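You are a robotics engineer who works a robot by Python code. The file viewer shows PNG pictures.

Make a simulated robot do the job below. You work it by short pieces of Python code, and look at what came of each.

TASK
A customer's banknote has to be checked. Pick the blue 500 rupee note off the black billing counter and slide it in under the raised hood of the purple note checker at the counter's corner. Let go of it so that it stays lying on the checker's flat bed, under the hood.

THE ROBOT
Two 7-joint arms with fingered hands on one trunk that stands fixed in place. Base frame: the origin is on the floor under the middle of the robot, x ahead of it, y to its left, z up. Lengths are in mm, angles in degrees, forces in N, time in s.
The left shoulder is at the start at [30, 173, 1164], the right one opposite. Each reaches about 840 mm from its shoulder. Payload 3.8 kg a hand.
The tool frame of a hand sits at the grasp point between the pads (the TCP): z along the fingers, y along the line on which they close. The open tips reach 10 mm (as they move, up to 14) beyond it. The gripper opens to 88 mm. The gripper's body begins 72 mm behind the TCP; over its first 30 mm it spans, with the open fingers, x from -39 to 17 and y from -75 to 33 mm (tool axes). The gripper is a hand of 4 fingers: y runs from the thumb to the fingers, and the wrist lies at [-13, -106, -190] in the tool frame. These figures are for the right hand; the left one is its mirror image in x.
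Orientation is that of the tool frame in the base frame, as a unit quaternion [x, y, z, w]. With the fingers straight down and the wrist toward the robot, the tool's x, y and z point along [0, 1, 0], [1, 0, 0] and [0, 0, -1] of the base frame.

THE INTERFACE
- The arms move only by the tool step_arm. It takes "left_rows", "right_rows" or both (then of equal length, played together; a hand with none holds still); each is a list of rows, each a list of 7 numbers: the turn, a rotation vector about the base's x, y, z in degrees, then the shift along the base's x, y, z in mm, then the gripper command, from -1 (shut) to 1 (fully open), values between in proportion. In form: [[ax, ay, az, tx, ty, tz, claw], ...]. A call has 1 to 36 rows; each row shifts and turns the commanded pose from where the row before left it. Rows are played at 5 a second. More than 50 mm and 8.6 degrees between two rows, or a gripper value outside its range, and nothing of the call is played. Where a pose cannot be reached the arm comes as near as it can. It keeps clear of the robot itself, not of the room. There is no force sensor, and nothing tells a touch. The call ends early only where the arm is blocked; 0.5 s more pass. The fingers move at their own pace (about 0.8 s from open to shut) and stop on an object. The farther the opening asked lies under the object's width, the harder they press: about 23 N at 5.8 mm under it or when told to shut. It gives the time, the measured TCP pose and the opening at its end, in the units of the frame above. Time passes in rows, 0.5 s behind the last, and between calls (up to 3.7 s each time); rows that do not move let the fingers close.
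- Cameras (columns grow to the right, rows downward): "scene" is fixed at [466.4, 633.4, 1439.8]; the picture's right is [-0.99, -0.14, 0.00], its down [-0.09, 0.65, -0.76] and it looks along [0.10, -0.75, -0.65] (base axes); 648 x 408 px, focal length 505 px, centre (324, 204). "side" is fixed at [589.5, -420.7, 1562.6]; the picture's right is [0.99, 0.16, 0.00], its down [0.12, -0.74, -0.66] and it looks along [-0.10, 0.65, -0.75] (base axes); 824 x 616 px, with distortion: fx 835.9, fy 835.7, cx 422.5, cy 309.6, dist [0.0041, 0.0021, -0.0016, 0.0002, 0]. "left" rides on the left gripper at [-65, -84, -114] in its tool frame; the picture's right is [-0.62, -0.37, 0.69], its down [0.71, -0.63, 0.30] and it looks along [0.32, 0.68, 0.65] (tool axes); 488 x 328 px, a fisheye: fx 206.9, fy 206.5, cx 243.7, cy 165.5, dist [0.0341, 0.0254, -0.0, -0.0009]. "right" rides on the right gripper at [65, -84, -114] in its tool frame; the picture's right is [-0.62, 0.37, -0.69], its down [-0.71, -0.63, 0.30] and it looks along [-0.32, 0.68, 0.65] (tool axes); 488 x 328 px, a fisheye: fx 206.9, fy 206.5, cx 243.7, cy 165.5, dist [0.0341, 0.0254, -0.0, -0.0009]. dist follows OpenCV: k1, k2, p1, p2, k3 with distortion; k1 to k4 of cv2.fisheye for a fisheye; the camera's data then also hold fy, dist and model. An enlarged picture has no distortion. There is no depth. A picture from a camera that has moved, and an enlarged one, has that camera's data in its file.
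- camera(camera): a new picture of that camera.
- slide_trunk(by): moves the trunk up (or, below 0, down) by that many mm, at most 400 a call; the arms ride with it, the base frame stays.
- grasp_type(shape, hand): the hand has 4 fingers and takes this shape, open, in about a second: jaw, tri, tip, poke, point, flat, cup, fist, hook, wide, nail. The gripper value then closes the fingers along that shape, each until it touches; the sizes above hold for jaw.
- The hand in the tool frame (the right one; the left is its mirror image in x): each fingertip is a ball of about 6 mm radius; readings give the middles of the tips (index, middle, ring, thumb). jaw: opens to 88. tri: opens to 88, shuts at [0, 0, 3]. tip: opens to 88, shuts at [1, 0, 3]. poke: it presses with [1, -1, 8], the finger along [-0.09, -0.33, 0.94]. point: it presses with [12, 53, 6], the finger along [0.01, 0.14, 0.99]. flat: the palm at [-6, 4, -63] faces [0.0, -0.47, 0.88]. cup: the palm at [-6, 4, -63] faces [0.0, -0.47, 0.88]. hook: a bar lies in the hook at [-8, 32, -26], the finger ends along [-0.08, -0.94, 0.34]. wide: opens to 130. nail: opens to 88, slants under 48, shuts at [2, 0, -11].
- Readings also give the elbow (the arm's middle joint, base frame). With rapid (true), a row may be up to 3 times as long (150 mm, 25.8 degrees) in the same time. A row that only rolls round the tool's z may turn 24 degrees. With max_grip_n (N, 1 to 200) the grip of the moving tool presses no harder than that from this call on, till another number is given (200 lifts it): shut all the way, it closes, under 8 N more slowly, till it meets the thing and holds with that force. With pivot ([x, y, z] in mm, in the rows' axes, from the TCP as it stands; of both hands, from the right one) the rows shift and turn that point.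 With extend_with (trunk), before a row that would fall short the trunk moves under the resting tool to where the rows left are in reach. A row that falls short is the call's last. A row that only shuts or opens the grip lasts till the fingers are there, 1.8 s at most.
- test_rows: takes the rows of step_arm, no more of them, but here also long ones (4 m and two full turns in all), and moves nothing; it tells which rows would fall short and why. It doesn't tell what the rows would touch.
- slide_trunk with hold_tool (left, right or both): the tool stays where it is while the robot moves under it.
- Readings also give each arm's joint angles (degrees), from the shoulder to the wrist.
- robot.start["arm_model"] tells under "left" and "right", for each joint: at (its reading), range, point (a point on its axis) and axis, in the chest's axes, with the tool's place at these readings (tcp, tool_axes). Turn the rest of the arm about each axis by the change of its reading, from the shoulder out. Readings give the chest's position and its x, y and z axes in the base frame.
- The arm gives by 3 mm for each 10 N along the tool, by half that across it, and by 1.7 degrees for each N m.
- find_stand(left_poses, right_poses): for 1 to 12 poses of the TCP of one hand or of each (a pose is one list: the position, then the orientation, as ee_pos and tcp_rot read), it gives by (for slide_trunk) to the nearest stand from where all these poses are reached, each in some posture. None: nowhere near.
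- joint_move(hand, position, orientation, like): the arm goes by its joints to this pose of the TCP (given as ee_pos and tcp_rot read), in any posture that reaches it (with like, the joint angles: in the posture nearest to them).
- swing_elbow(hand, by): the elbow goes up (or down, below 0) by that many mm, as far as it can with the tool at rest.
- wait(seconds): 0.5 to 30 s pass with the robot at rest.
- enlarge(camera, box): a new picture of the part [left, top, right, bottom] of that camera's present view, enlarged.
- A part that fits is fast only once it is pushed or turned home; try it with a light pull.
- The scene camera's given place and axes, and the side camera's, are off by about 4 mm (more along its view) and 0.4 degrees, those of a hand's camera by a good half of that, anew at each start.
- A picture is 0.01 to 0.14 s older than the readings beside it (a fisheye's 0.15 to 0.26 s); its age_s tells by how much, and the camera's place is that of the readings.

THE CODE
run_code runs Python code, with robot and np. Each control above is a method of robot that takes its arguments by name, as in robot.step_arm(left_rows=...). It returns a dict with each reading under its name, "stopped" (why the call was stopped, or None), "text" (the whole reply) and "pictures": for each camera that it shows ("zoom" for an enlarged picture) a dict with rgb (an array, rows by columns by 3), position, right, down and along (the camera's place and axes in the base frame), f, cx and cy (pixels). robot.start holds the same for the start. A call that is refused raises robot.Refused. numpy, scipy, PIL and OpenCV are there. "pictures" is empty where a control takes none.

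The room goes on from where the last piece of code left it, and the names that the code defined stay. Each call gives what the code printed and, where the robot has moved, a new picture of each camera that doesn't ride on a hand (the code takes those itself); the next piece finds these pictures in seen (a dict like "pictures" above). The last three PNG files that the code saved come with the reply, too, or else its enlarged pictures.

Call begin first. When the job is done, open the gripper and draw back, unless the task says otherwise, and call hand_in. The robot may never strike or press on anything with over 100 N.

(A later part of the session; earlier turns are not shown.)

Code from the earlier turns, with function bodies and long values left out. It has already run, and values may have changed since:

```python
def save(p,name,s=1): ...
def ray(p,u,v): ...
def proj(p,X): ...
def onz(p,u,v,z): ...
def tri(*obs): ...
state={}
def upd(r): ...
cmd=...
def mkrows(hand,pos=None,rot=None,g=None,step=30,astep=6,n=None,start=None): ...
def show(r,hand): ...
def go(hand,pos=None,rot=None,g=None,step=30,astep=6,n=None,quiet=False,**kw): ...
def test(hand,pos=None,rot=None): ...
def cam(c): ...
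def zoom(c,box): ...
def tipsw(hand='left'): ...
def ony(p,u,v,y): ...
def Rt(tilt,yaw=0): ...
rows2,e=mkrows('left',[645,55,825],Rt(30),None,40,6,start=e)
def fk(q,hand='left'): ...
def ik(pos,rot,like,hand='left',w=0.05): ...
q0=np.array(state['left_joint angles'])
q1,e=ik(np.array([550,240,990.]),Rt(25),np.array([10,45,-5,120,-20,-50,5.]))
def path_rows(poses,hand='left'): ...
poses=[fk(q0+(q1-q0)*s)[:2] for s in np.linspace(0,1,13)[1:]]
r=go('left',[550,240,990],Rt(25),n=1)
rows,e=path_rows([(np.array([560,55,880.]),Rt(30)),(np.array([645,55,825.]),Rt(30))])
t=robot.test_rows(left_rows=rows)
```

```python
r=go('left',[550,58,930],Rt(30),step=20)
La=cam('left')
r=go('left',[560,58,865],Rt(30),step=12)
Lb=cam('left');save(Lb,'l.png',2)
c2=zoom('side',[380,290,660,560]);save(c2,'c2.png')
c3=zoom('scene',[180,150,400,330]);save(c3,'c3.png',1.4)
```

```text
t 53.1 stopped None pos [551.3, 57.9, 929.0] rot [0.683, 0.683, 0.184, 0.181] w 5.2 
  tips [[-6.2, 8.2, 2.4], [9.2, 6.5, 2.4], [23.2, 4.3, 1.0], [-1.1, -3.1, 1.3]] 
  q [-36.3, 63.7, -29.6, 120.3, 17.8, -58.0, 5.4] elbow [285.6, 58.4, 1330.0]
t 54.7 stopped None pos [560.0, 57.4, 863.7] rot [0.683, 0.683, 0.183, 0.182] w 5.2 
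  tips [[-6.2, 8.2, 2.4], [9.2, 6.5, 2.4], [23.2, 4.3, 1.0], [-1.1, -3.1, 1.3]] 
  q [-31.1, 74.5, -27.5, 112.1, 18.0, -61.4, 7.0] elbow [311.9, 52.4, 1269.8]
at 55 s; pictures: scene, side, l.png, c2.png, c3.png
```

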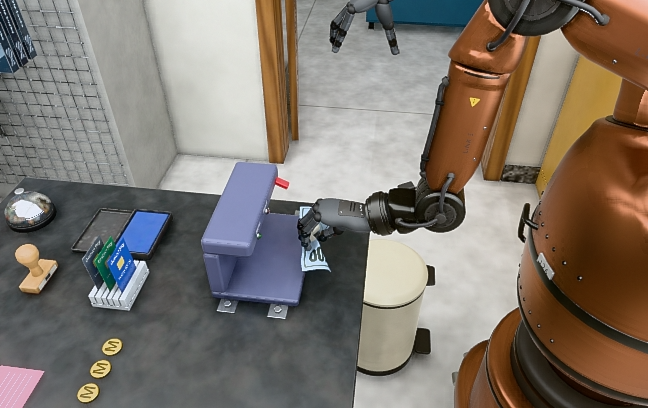

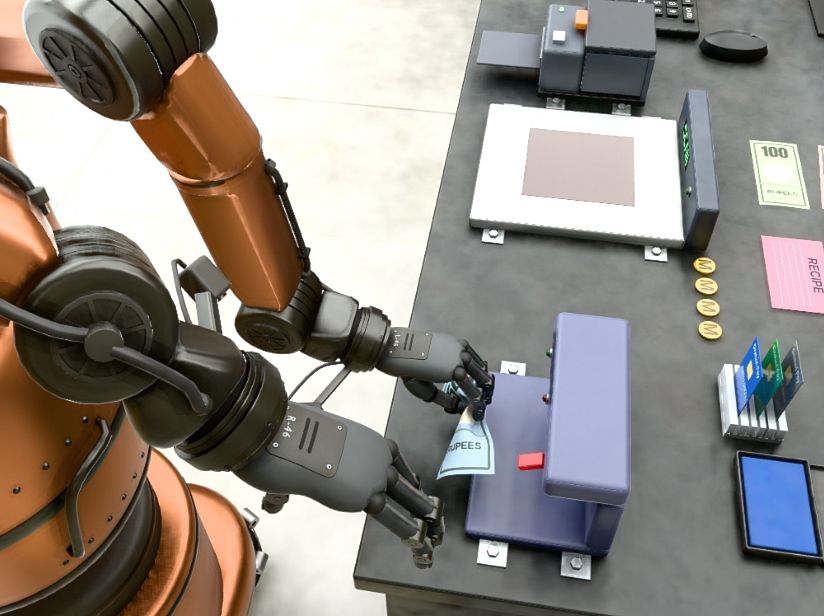

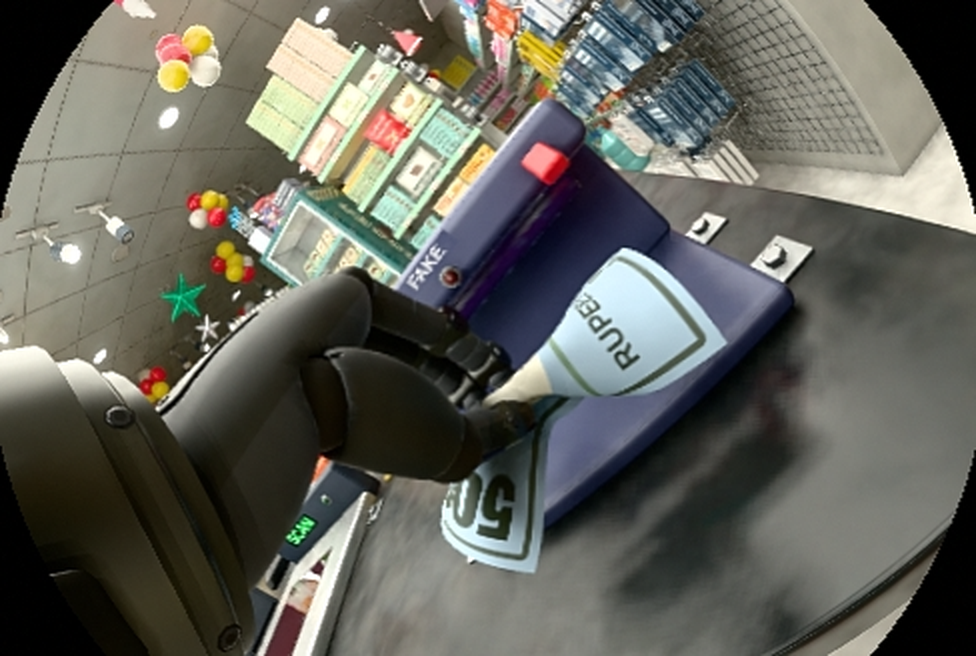

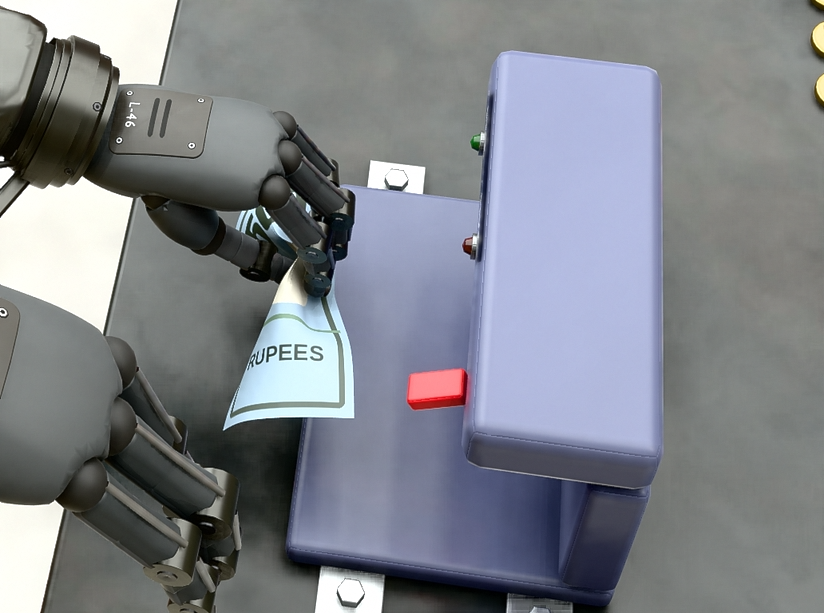

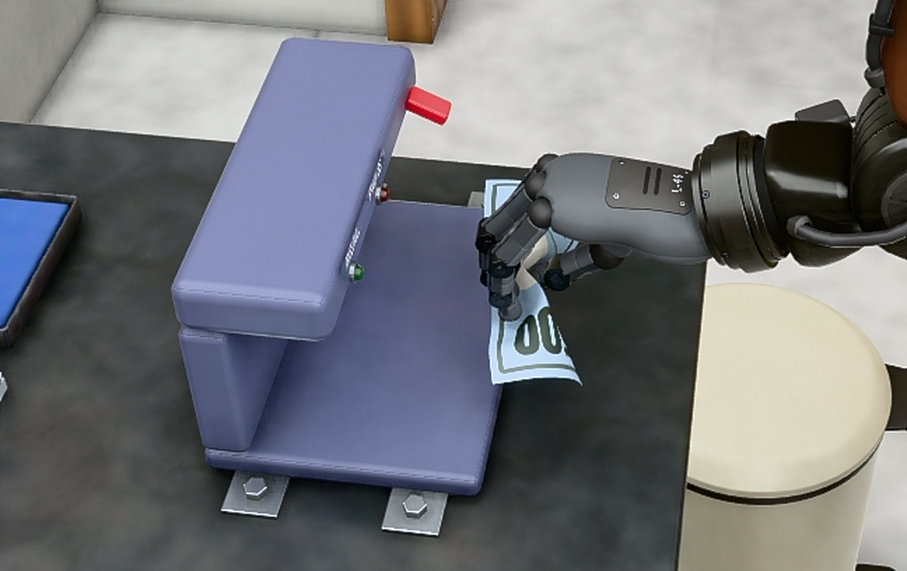

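```python
T=np.array(state['left_ee_pos'])
print('index MCP',ony(c2,275,190,50)-T,'PIP',ony(c2,316,256,52)-T,'DIP',ony(c2,318,286,52)-T)
print('ring MCP',tri((c2,285,125),(c3,541/1.4,212/1.4))[0]-T,'ring PIP',tri((c2,335,165),(c3,503/1.4,270/1.4))[0]-T)
print('mid MCP',tri((c2,290,157),(c3,537/1.4,183/1.4))[0]-T,'mid PIP',tri((c2,346,198),(c3,486/1.4,237/1.4))[0]-T)
print('note +y near',tri((c3,582/1.4,384/1.4),(Lb,535/2,572/2))[0]-T)
print('note -y near',tri((c2,223,430),(Lb,726/2,343/2))[0]-T)
print('note -y far',tri((c2,354,418),(c3,486/1.4,180/1.4))[0]-T)
d1=zoom('left',[205,40,355,190]);save(d1,'d1.png',2)
save(La,'la.png',2)
```

```text
index MCP [-10.6  -7.4  65.7] PIP [ 8.6 -5.4 19.4] DIP [10.6 -5.4 -3.3]
ring MCP [-8.9 23.4 71.2] ring PIP [11.1 30.8 37.9]
mid MCP [-4.5  5.3 73.1] mid PIP [20.1 12.  40.9]
note +y near [-32.3  32.8 -39. ]
note -y near [-22.4 -70.1 -28.1]
note -y far [ 35.4 -72.2   3.5]
at 55 s; pictures: d1.png, la.png
```

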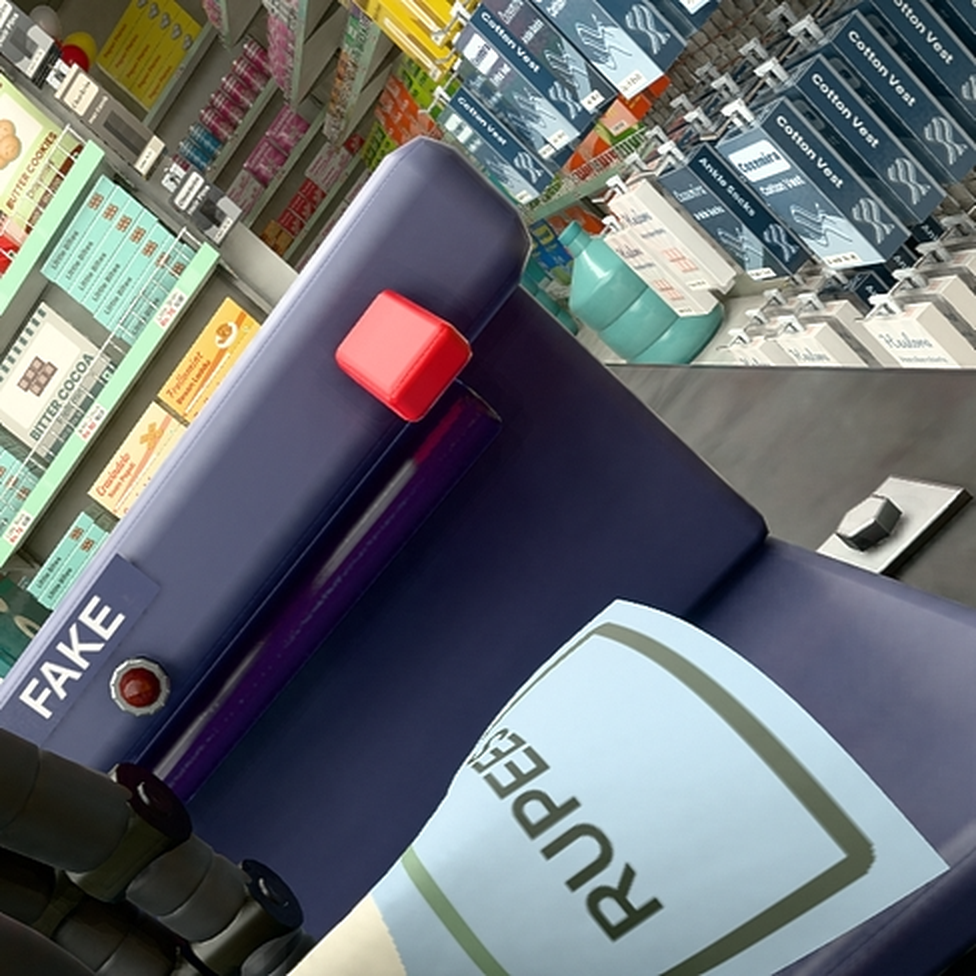

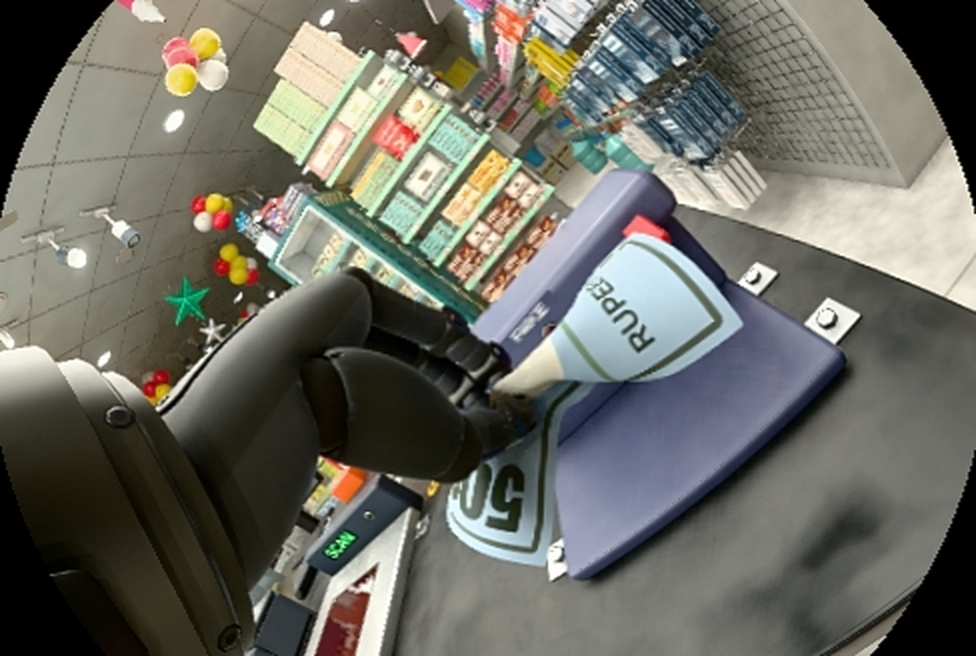

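```python
def onx(p,u,v,x):
    o,d=ray(p,u,v);return o+d*(x-o[0])/d[0]
print('red lamp',onx(d1,140/2,686/2,633))
print('hood bottom',onx(d1,300/2,545/2,640),onx(d1,480/2,335/2,640))
for x in (645,655,665): print('tube bottom',onx(d1,340/2,615/2,x),onx(d1,500/2,425/2,x))
print('wall foot',onz(d1,765/2,538/2,812),onz(d1,688/2,617/2,812),tri((d1,765/2,538/2),(c2,562,586)))
print('bed corner',tri((Lb,793/2,293/2),(La,845/2,355/2),(c2,288,548)))
print('bed corner +y',tri((La,578/2,572/2),(c3,478/1.4,482/1.4)))
```

```text
red lamp [633.   51.5 904.5]
hood bottom [640.   13.2 896.7] [640.  -33.3 895. ]
tube bottom [645.   19.2 881.5] [645.  -25.3 881.3]
tube bottom [655.   20.4 879.7] [655.  -26.1 879.5]
tube bottom [665.   21.7 877.8] [665.  -26.9 877.6]
wall foot [683.9 -47.6 812. ] [684.2 -25.  812. ] (array([688.1, -48.1, 810.3]), [0.1, 0.1])
bed corner (array([569. , -50.7, 804. ]), [2.2, 5.0, 5.1])
bed corner +y (array([574.7, 141. , 803.5]), [2.2, 2.2])
at 55 s; pictures: none, as the robot has not moved
```

```python
r=go('left',[585,54,852],Rt(35),step=7)
r=go('left',[612,54,833],Rt(35),step=6)
def views():
    global Lb,c2,c3
    Lb=cam('left');save(Lb,'l.png',2)
    c2=zoom('side',[420,320,660,560]);save(c2,'c2.png')
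    c3=zoom('scene',[190,170,370,320]);save(c3,'c3.png',1.4)
views()
```

```text
t 56.1 stopped None pos [585.4, 54.7, 851.7] rot [0.675, 0.675, 0.21, 0.212] w 5.2 
  tips [[-6.2, 8.2, 2.4], [9.2, 6.5, 2.4], [23.2, 4.3, 1.0], [-1.1, -3.1, 1.3]] 
  q [-29.1, 79.9, -27.5, 105.0, 19.1, -65.0, 7.1] elbow [321.9, 47.3, 1235.4]
t 57.8 stopped None pos [612.4, 55.2, 831.3] rot [0.675, 0.675, 0.21, 0.212] w 5.2 
  tips [[-5.4, 8.4, 2.7], [9.2, 6.5, 2.4], [23.2, 4.3, 1.0], [-1.1, -3.1, 1.3]] 
  q [-26.4, 83.7, -27.6, 96.4, 18.9, -60.9, 6.0] elbow [327.9, 53.3, 1214.0]
at 58 s; pictures: scene, side, l.png, c2.png, c3.png
```

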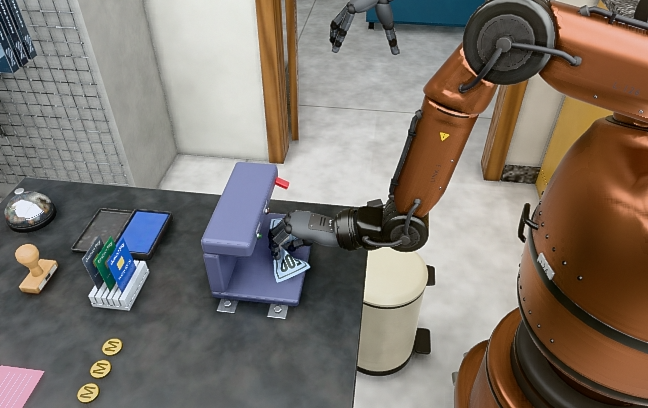

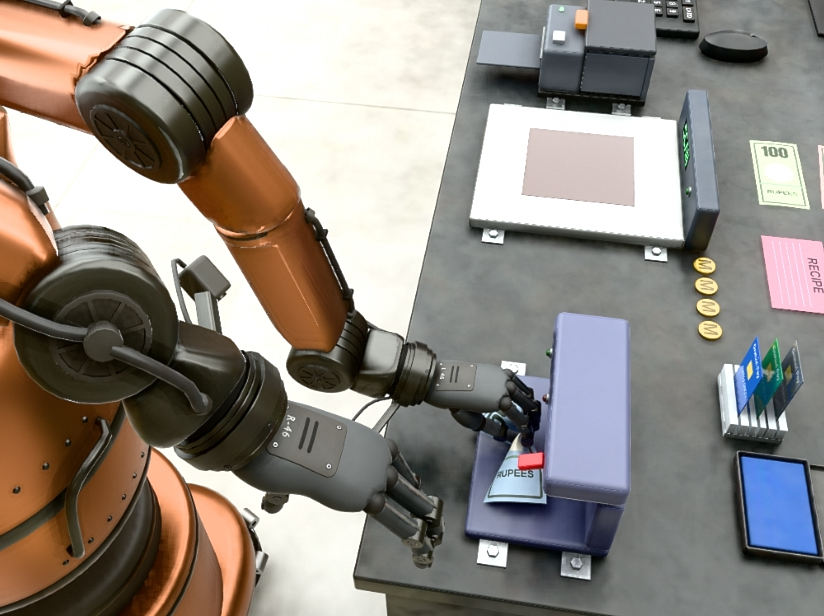

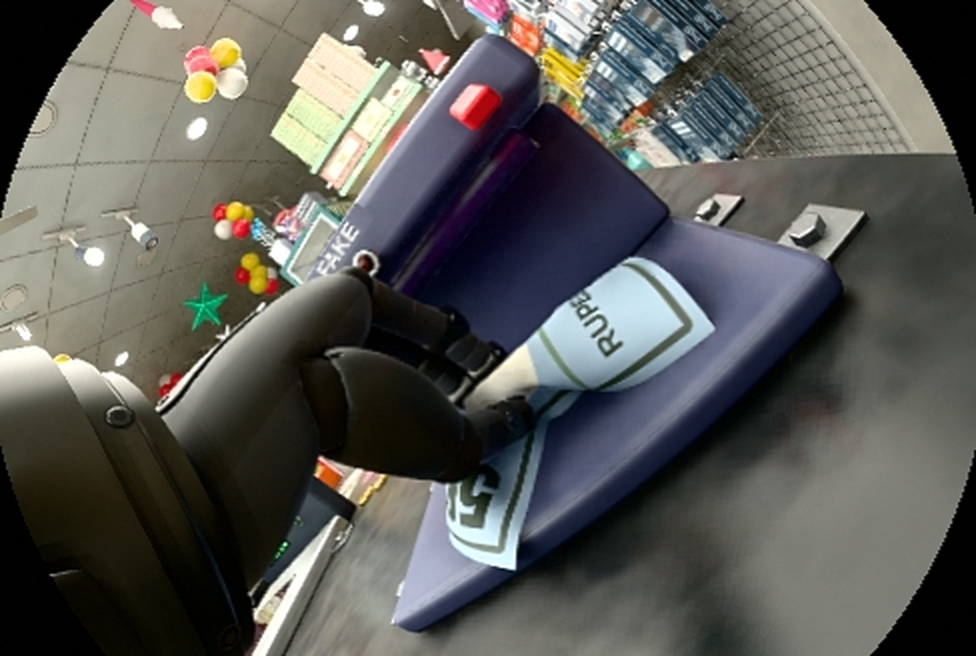

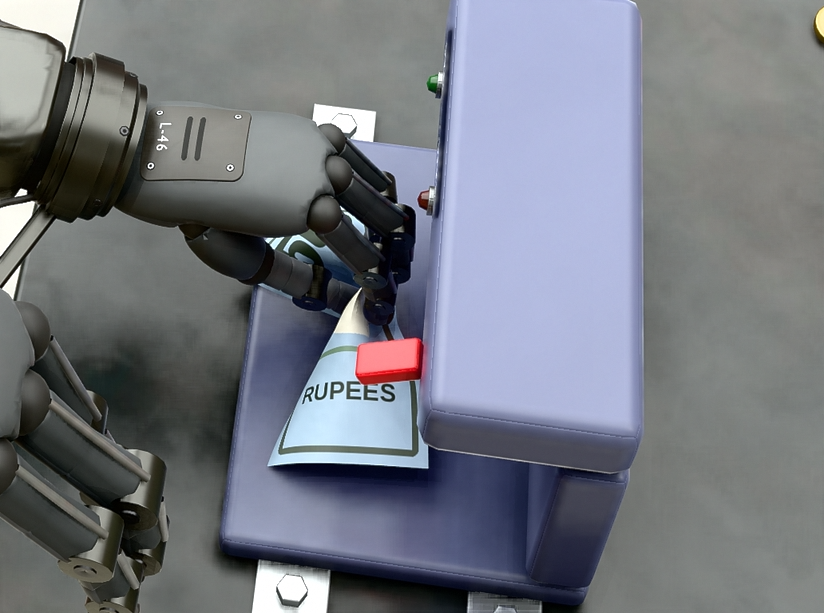

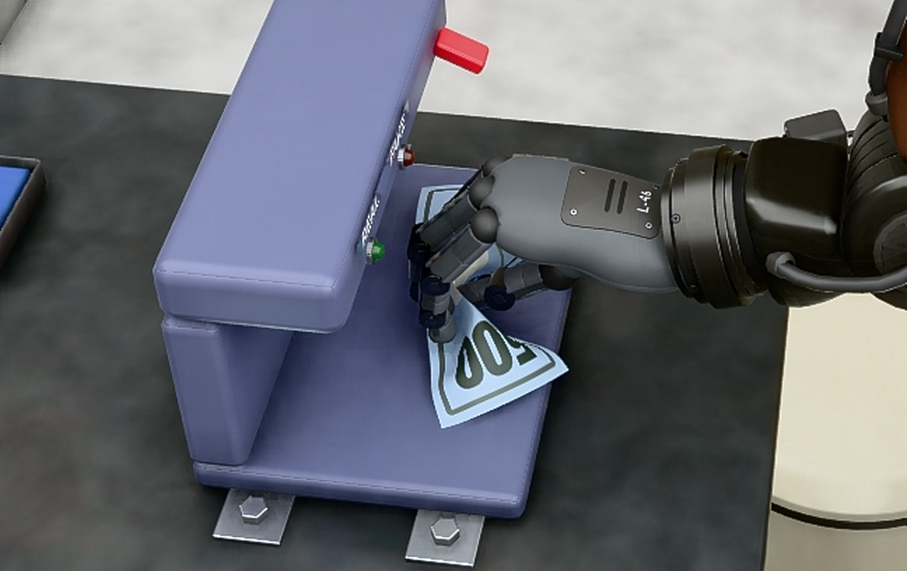

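```python
r=go('left',[626,54,830],Rt(40),step=4,astep=2)
views()
```

```text
t 58.8 stopped None pos [626.6, 54.0, 829.0] rot [0.665, 0.664, 0.242, 0.241] w 5.2 
  tips [[-6.2, 7.8, 3.1], [8.8, 7.3, 3.5], [23.2, 4.3, 1.0], [-1.1, -3.1, 1.3]] 
  q [-25.2, 87.3, -28.0, 91.9, 20.0, -65.0, 5.7] elbow [330.3, 51.8, 1192.0]
at 59 s; pictures: scene, side, l.png, c2.png, c3.png
```

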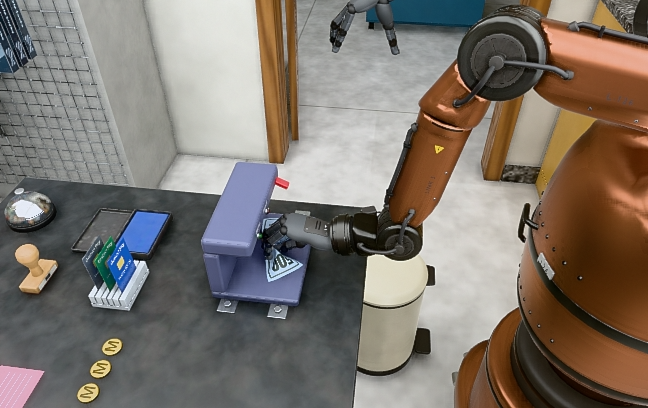

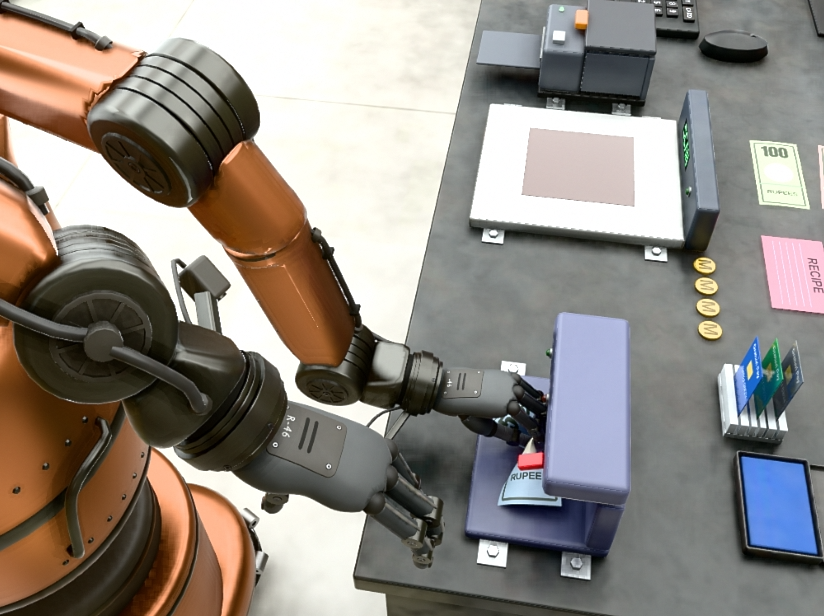

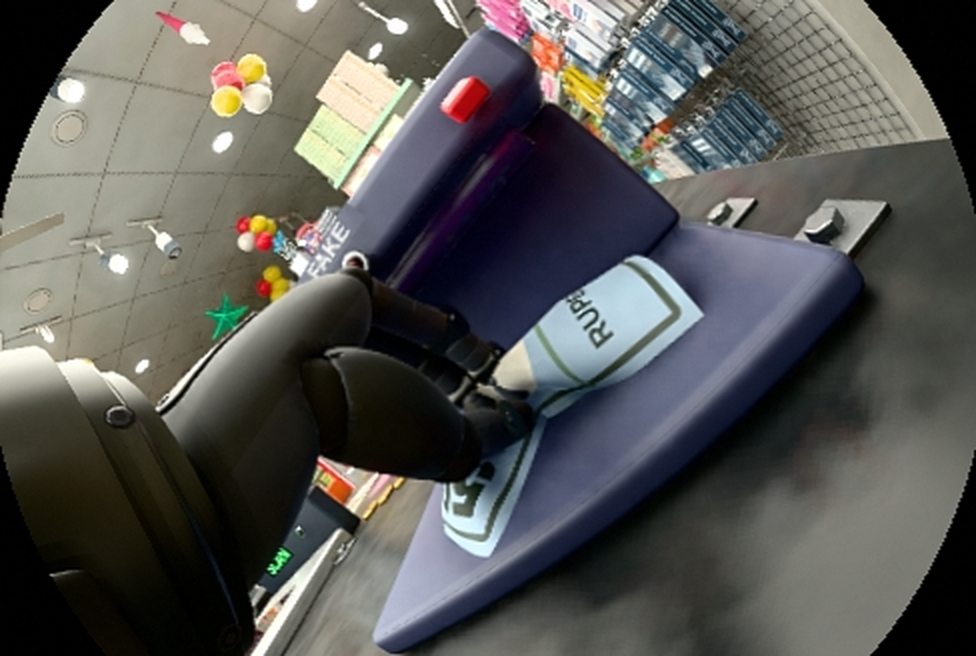

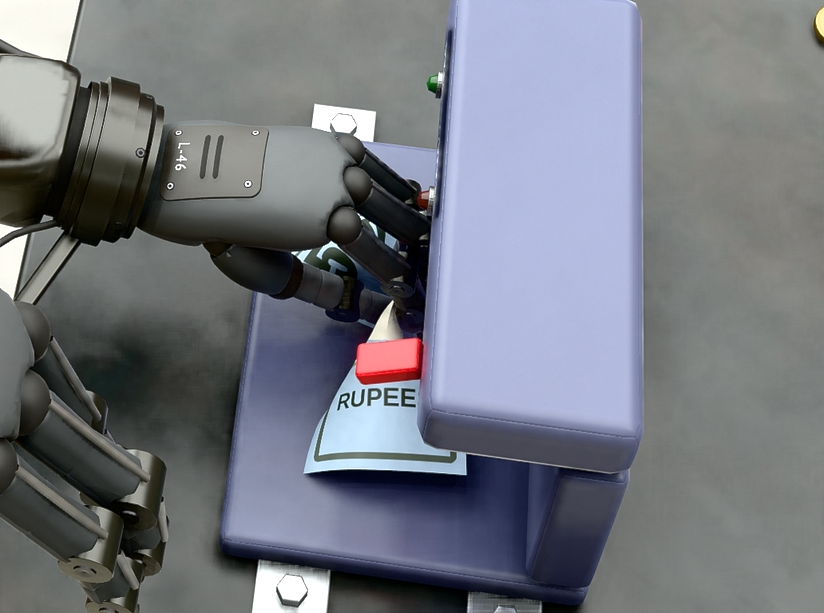

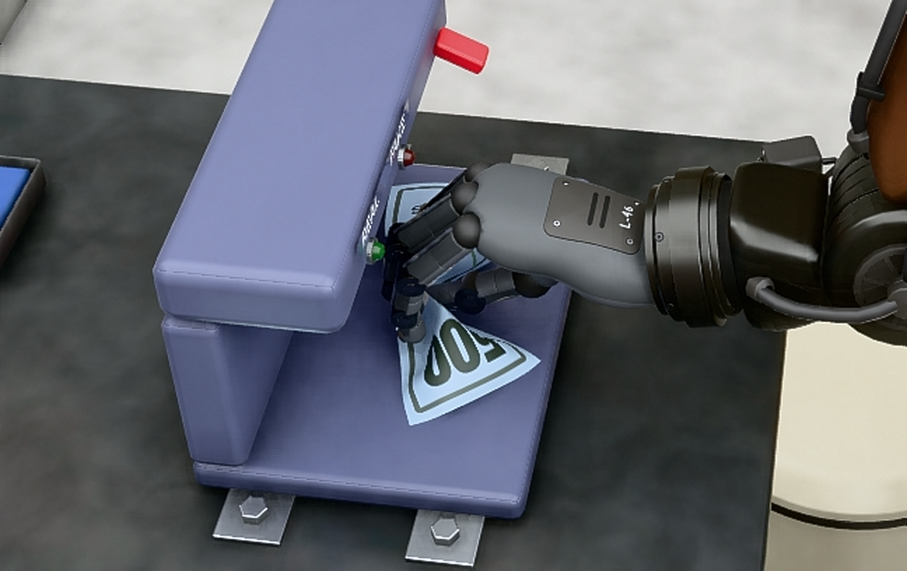

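```python
r=go('left',[631,54,829],step=3)
r=go('left',g=-0.55,n=4)
views()
```

```text
t 59.6 stopped None pos [632.5, 55.1, 828.7] rot [0.665, 0.664, 0.241, 0.24] w 5.2 
  tips [[-6.2, 7.8, 3.1], [8.8, 7.3, 3.5], [23.2, 4.3, 1.0], [-1.1, -3.1, 1.3]] 
  q [-24.8, 87.5, -28.1, 90.6, 19.9, -64.1, 5.5] elbow [330.4, 53.4, 1189.6]
t 61.5 stopped None pos [633.5, 54.5, 831.7] rot [0.664, 0.663, 0.244, 0.244] w 19.7 
  tips [[-5.8, 16.7, 4.3], [8.4, 15.7, 4.0], [23.2, 16.3, -0.2], [-0.7, -14.1, 1.7]] 
  q [-24.9, 87.3, -28.1, 90.7, 19.9, -64.3, 5.5] elbow [328.9, 54.4, 1190.1]
at 61 s; pictures: scene, side, l.png, c2.png, c3.png
```

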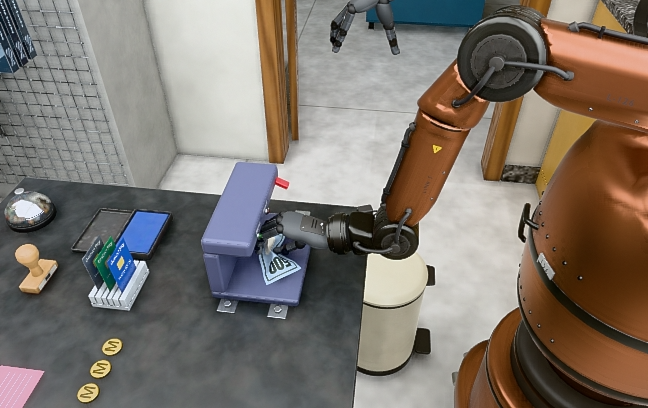

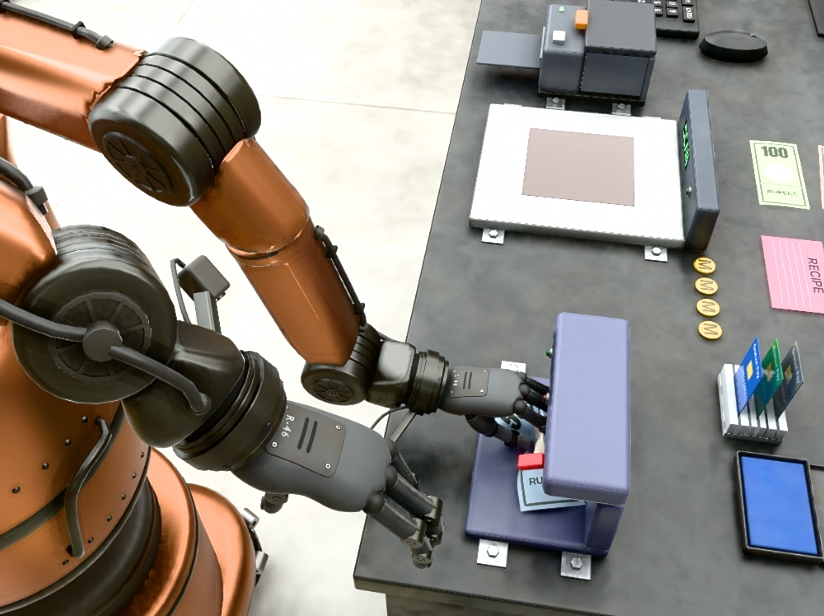

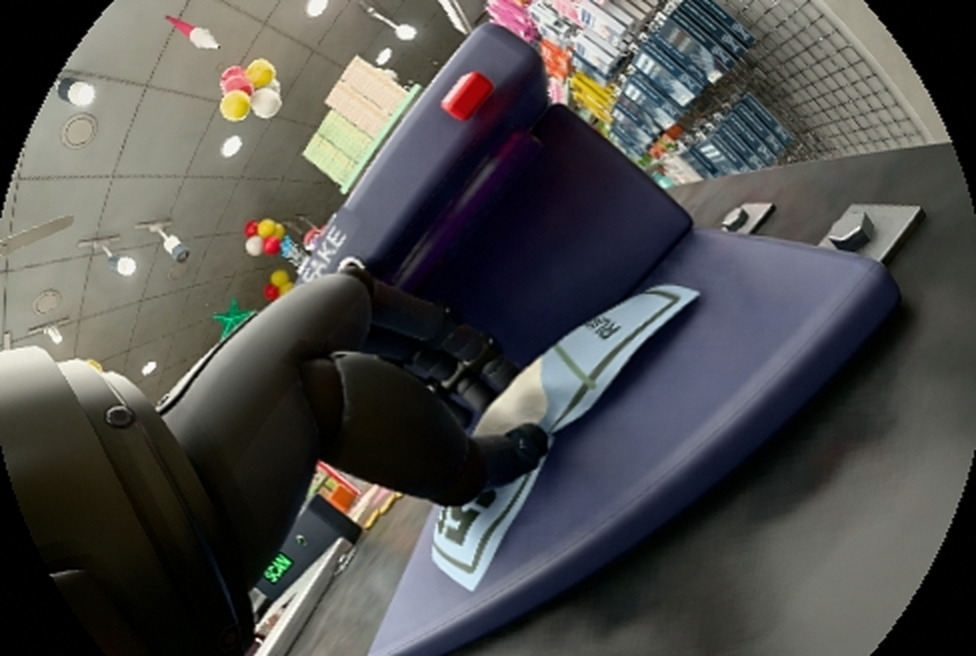

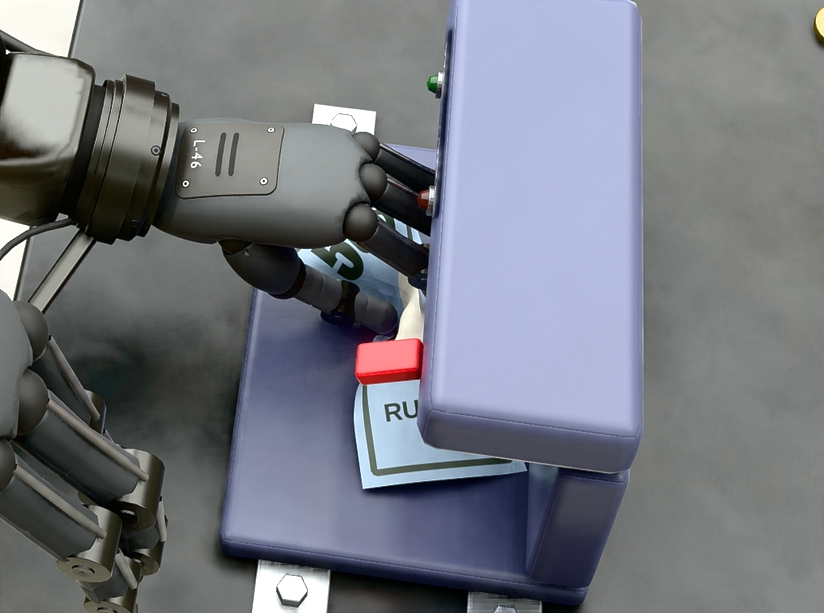

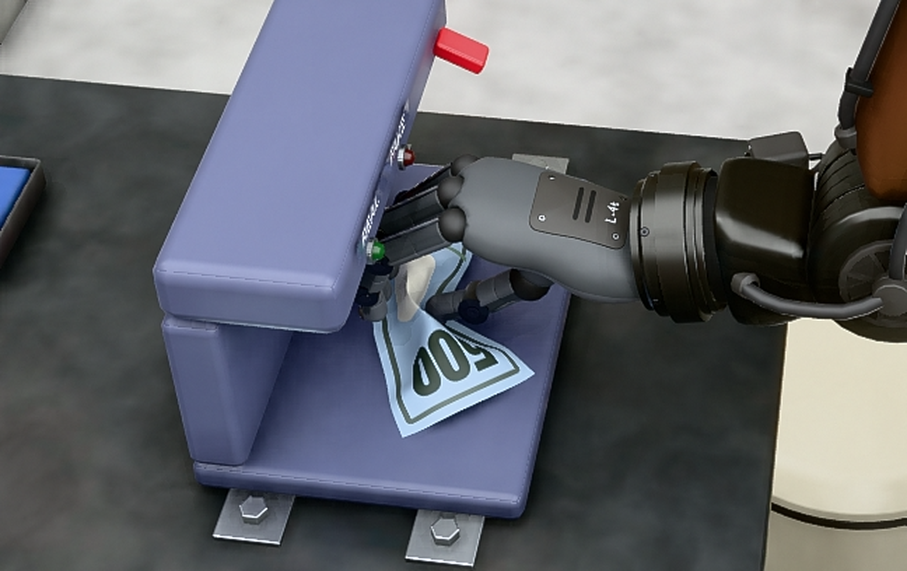

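```python
r=go('left',[625,54,836],n=3)
r=go('left',n=3,quiet=True)
views()
```

```text
t 62.6 stopped None pos [626.5, 54.2, 839.3] rot [0.664, 0.664, 0.243, 0.243] w 18.4 
  tips [[-5.8, 16.7, 4.3], [8.3, 15.6, 3.9], [23.2, 16.3, -0.2], [-0.3, -21.1, 3.6]] 
  q [-25.8, 86.0, -28.0, 93.3, 19.9, -65.2, 5.8] elbow [328.8, 51.2, 1200.0]
at 64 s; pictures: scene, side, l.png, c2.png, c3.png
```

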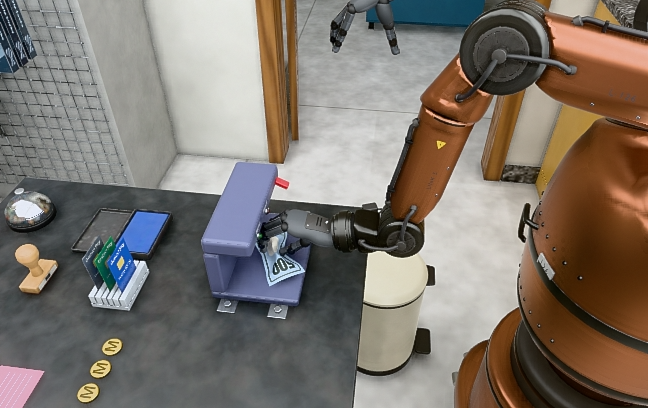

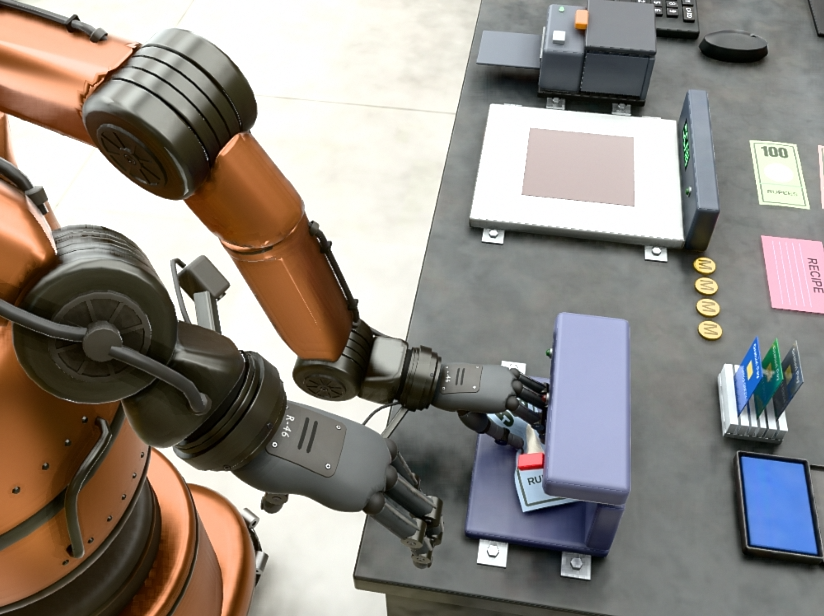

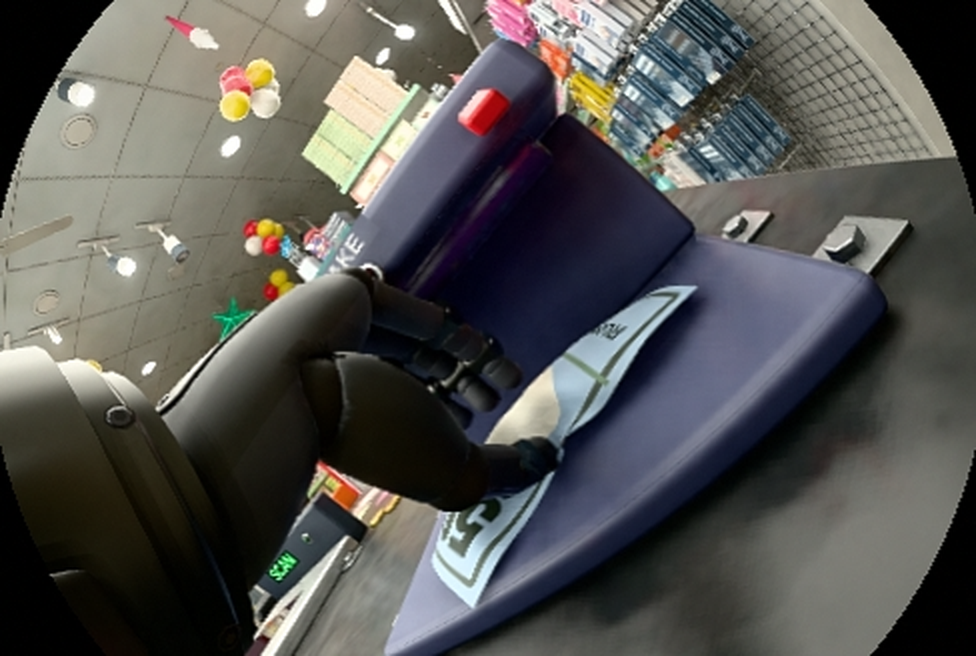

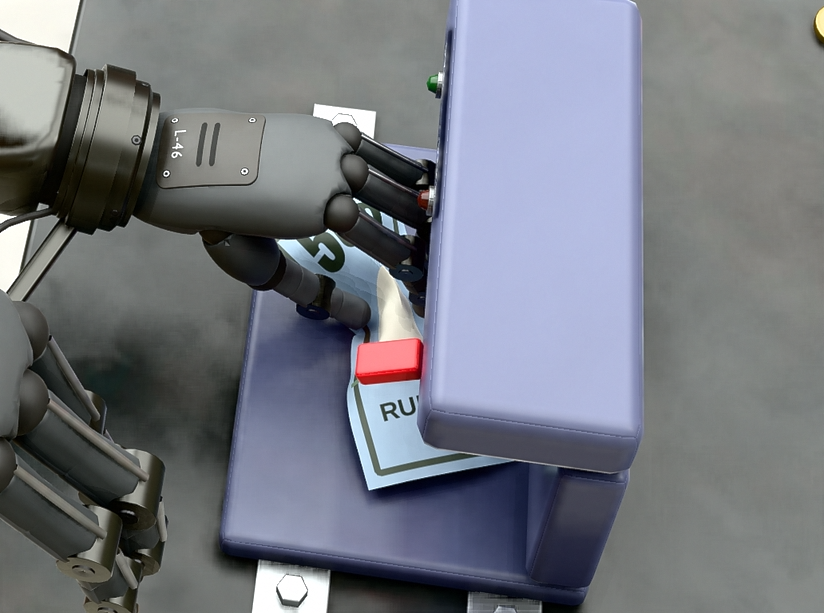

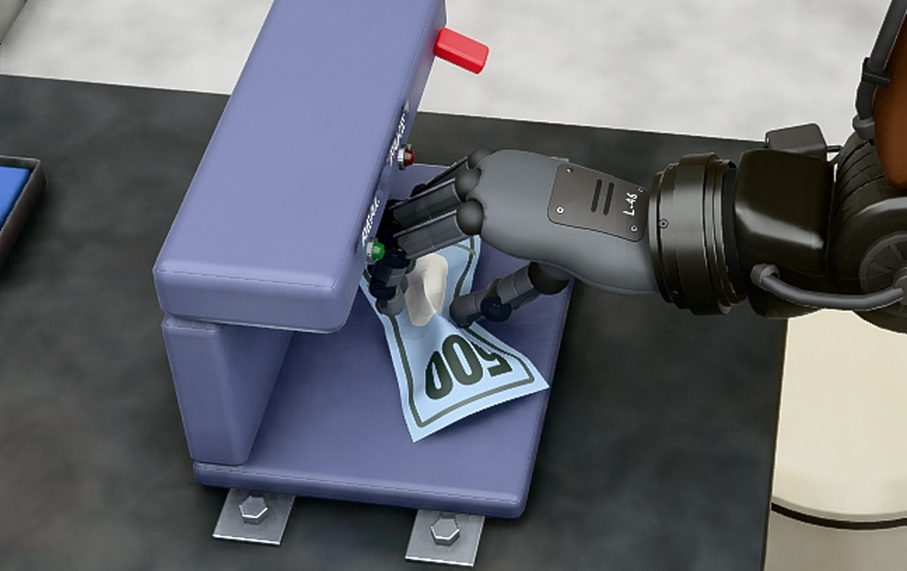

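```python
r=go('left',[614,54,847],n=4)
r=go('left',[598,54,862],n=4)
views()
```

```text
t 64.7 stopped None pos [614.7, 54.7, 846.7] rot [0.665, 0.665, 0.242, 0.241] w 18.1 
  tips [[-5.8, 16.7, 4.3], [8.2, 16.0, 4.1], [23.2, 16.3, -0.2], [0.0, -17.8, 2.6]] 
  q [-27.7, 84.0, -28.7, 97.7, 20.1, -66.5, 7.0] elbow [324.3, 47.5, 1208.2]
t 65.9 stopped None pos [598.6, 54.5, 860.7] rot [0.665, 0.665, 0.242, 0.241] w 17.2 
  tips [[-5.8, 16.7, 4.3], [8.2, 16.0, 4.1], [23.2, 16.3, -0.2], [-0.3, -17.6, 3.8]] 
  q [-29.5, 81.2, -28.5, 103.4, 20.2, -68.7, 7.5] elbow [320.9, 43.9, 1227.4]
at 66 s; pictures: scene, side, l.png, c2.png, c3.png
```

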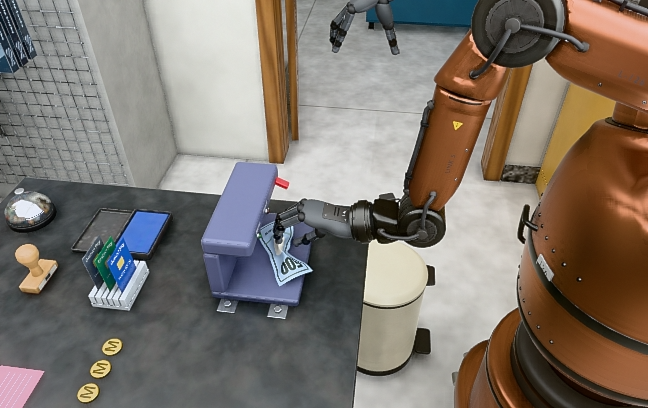

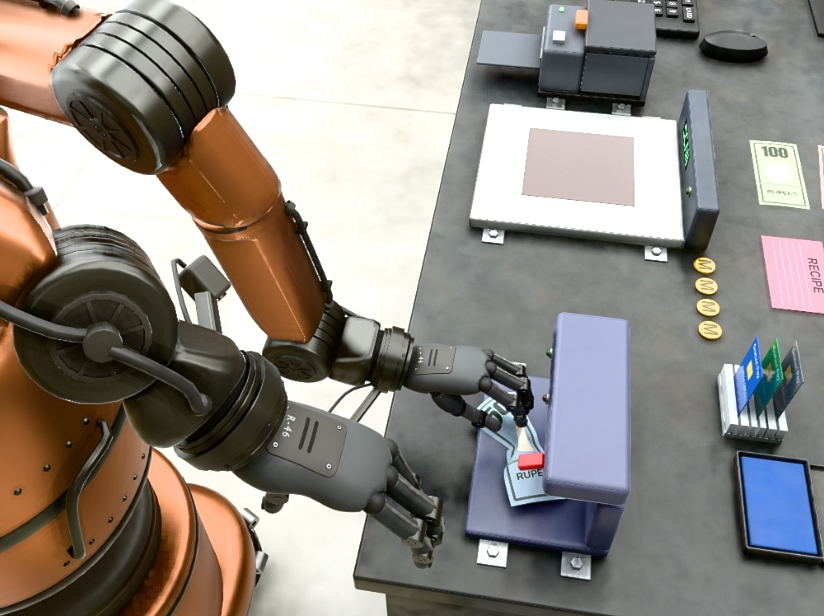

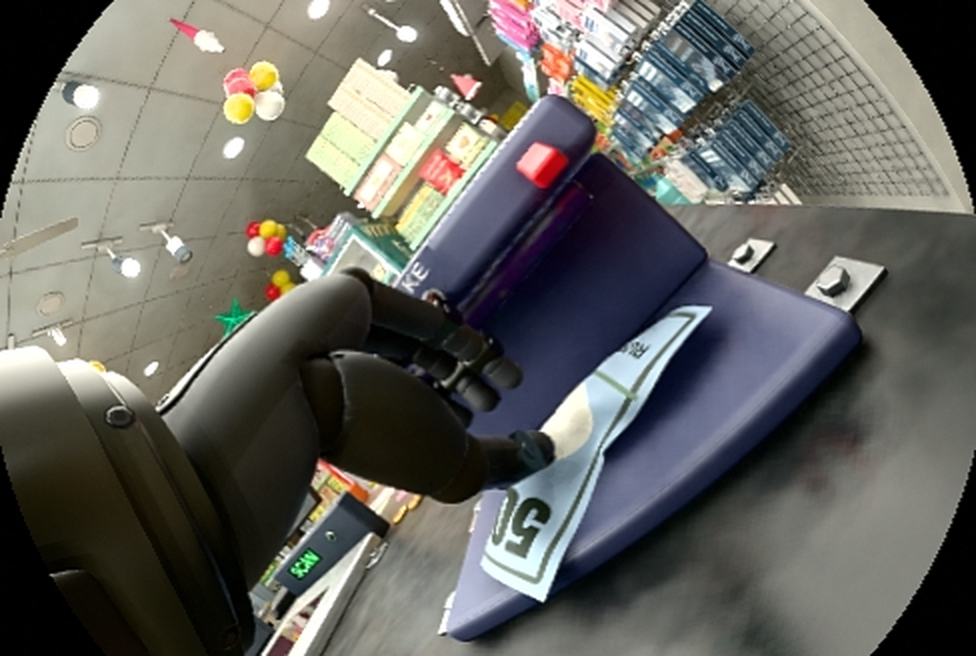

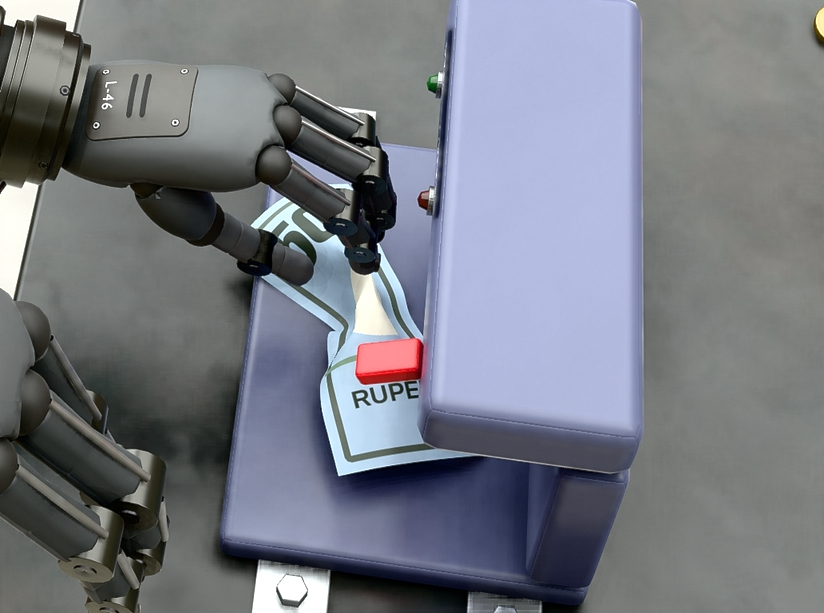

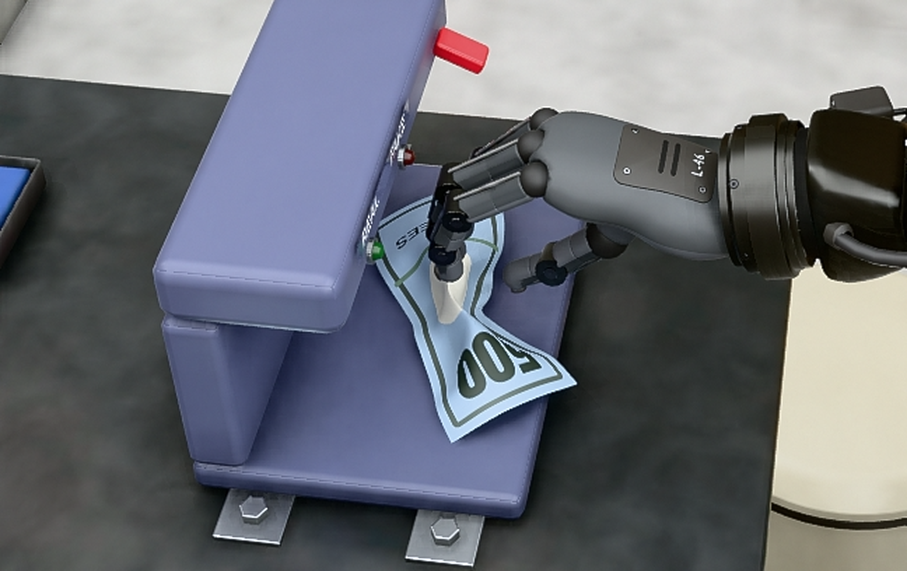

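```python
r=go('left',[560,70,915],Rt(25),step=12,astep=3)
robot.wait(seconds=3)
e1=zoom('left',[210,100,400,290]);save(e1,'e1.png',2)
e2=zoom('side',[450,370,610,530]);save(e2,'e2.png')
e3=zoom('scene',[220,195,340,310]);save(e3,'e3.png',1.5)
```

```text
t 67.5 stopped None pos [561.0, 71.4, 915.6] rot [0.689, 0.691, 0.155, 0.153] w 17.2 
  tips [[-5.8, 16.7, 4.3], [8.2, 16.0, 4.1], [23.2, 16.3, -0.2], [-0.3, -17.6, 3.8]] 
  q [-33.4, 62.9, -30.2, 117.1, 14.3, -50.8, 5.4] elbow [292.1, 72.0, 1324.6]
at 71 s; pictures: scene, side, e1.png, e2.png, e3.png
```

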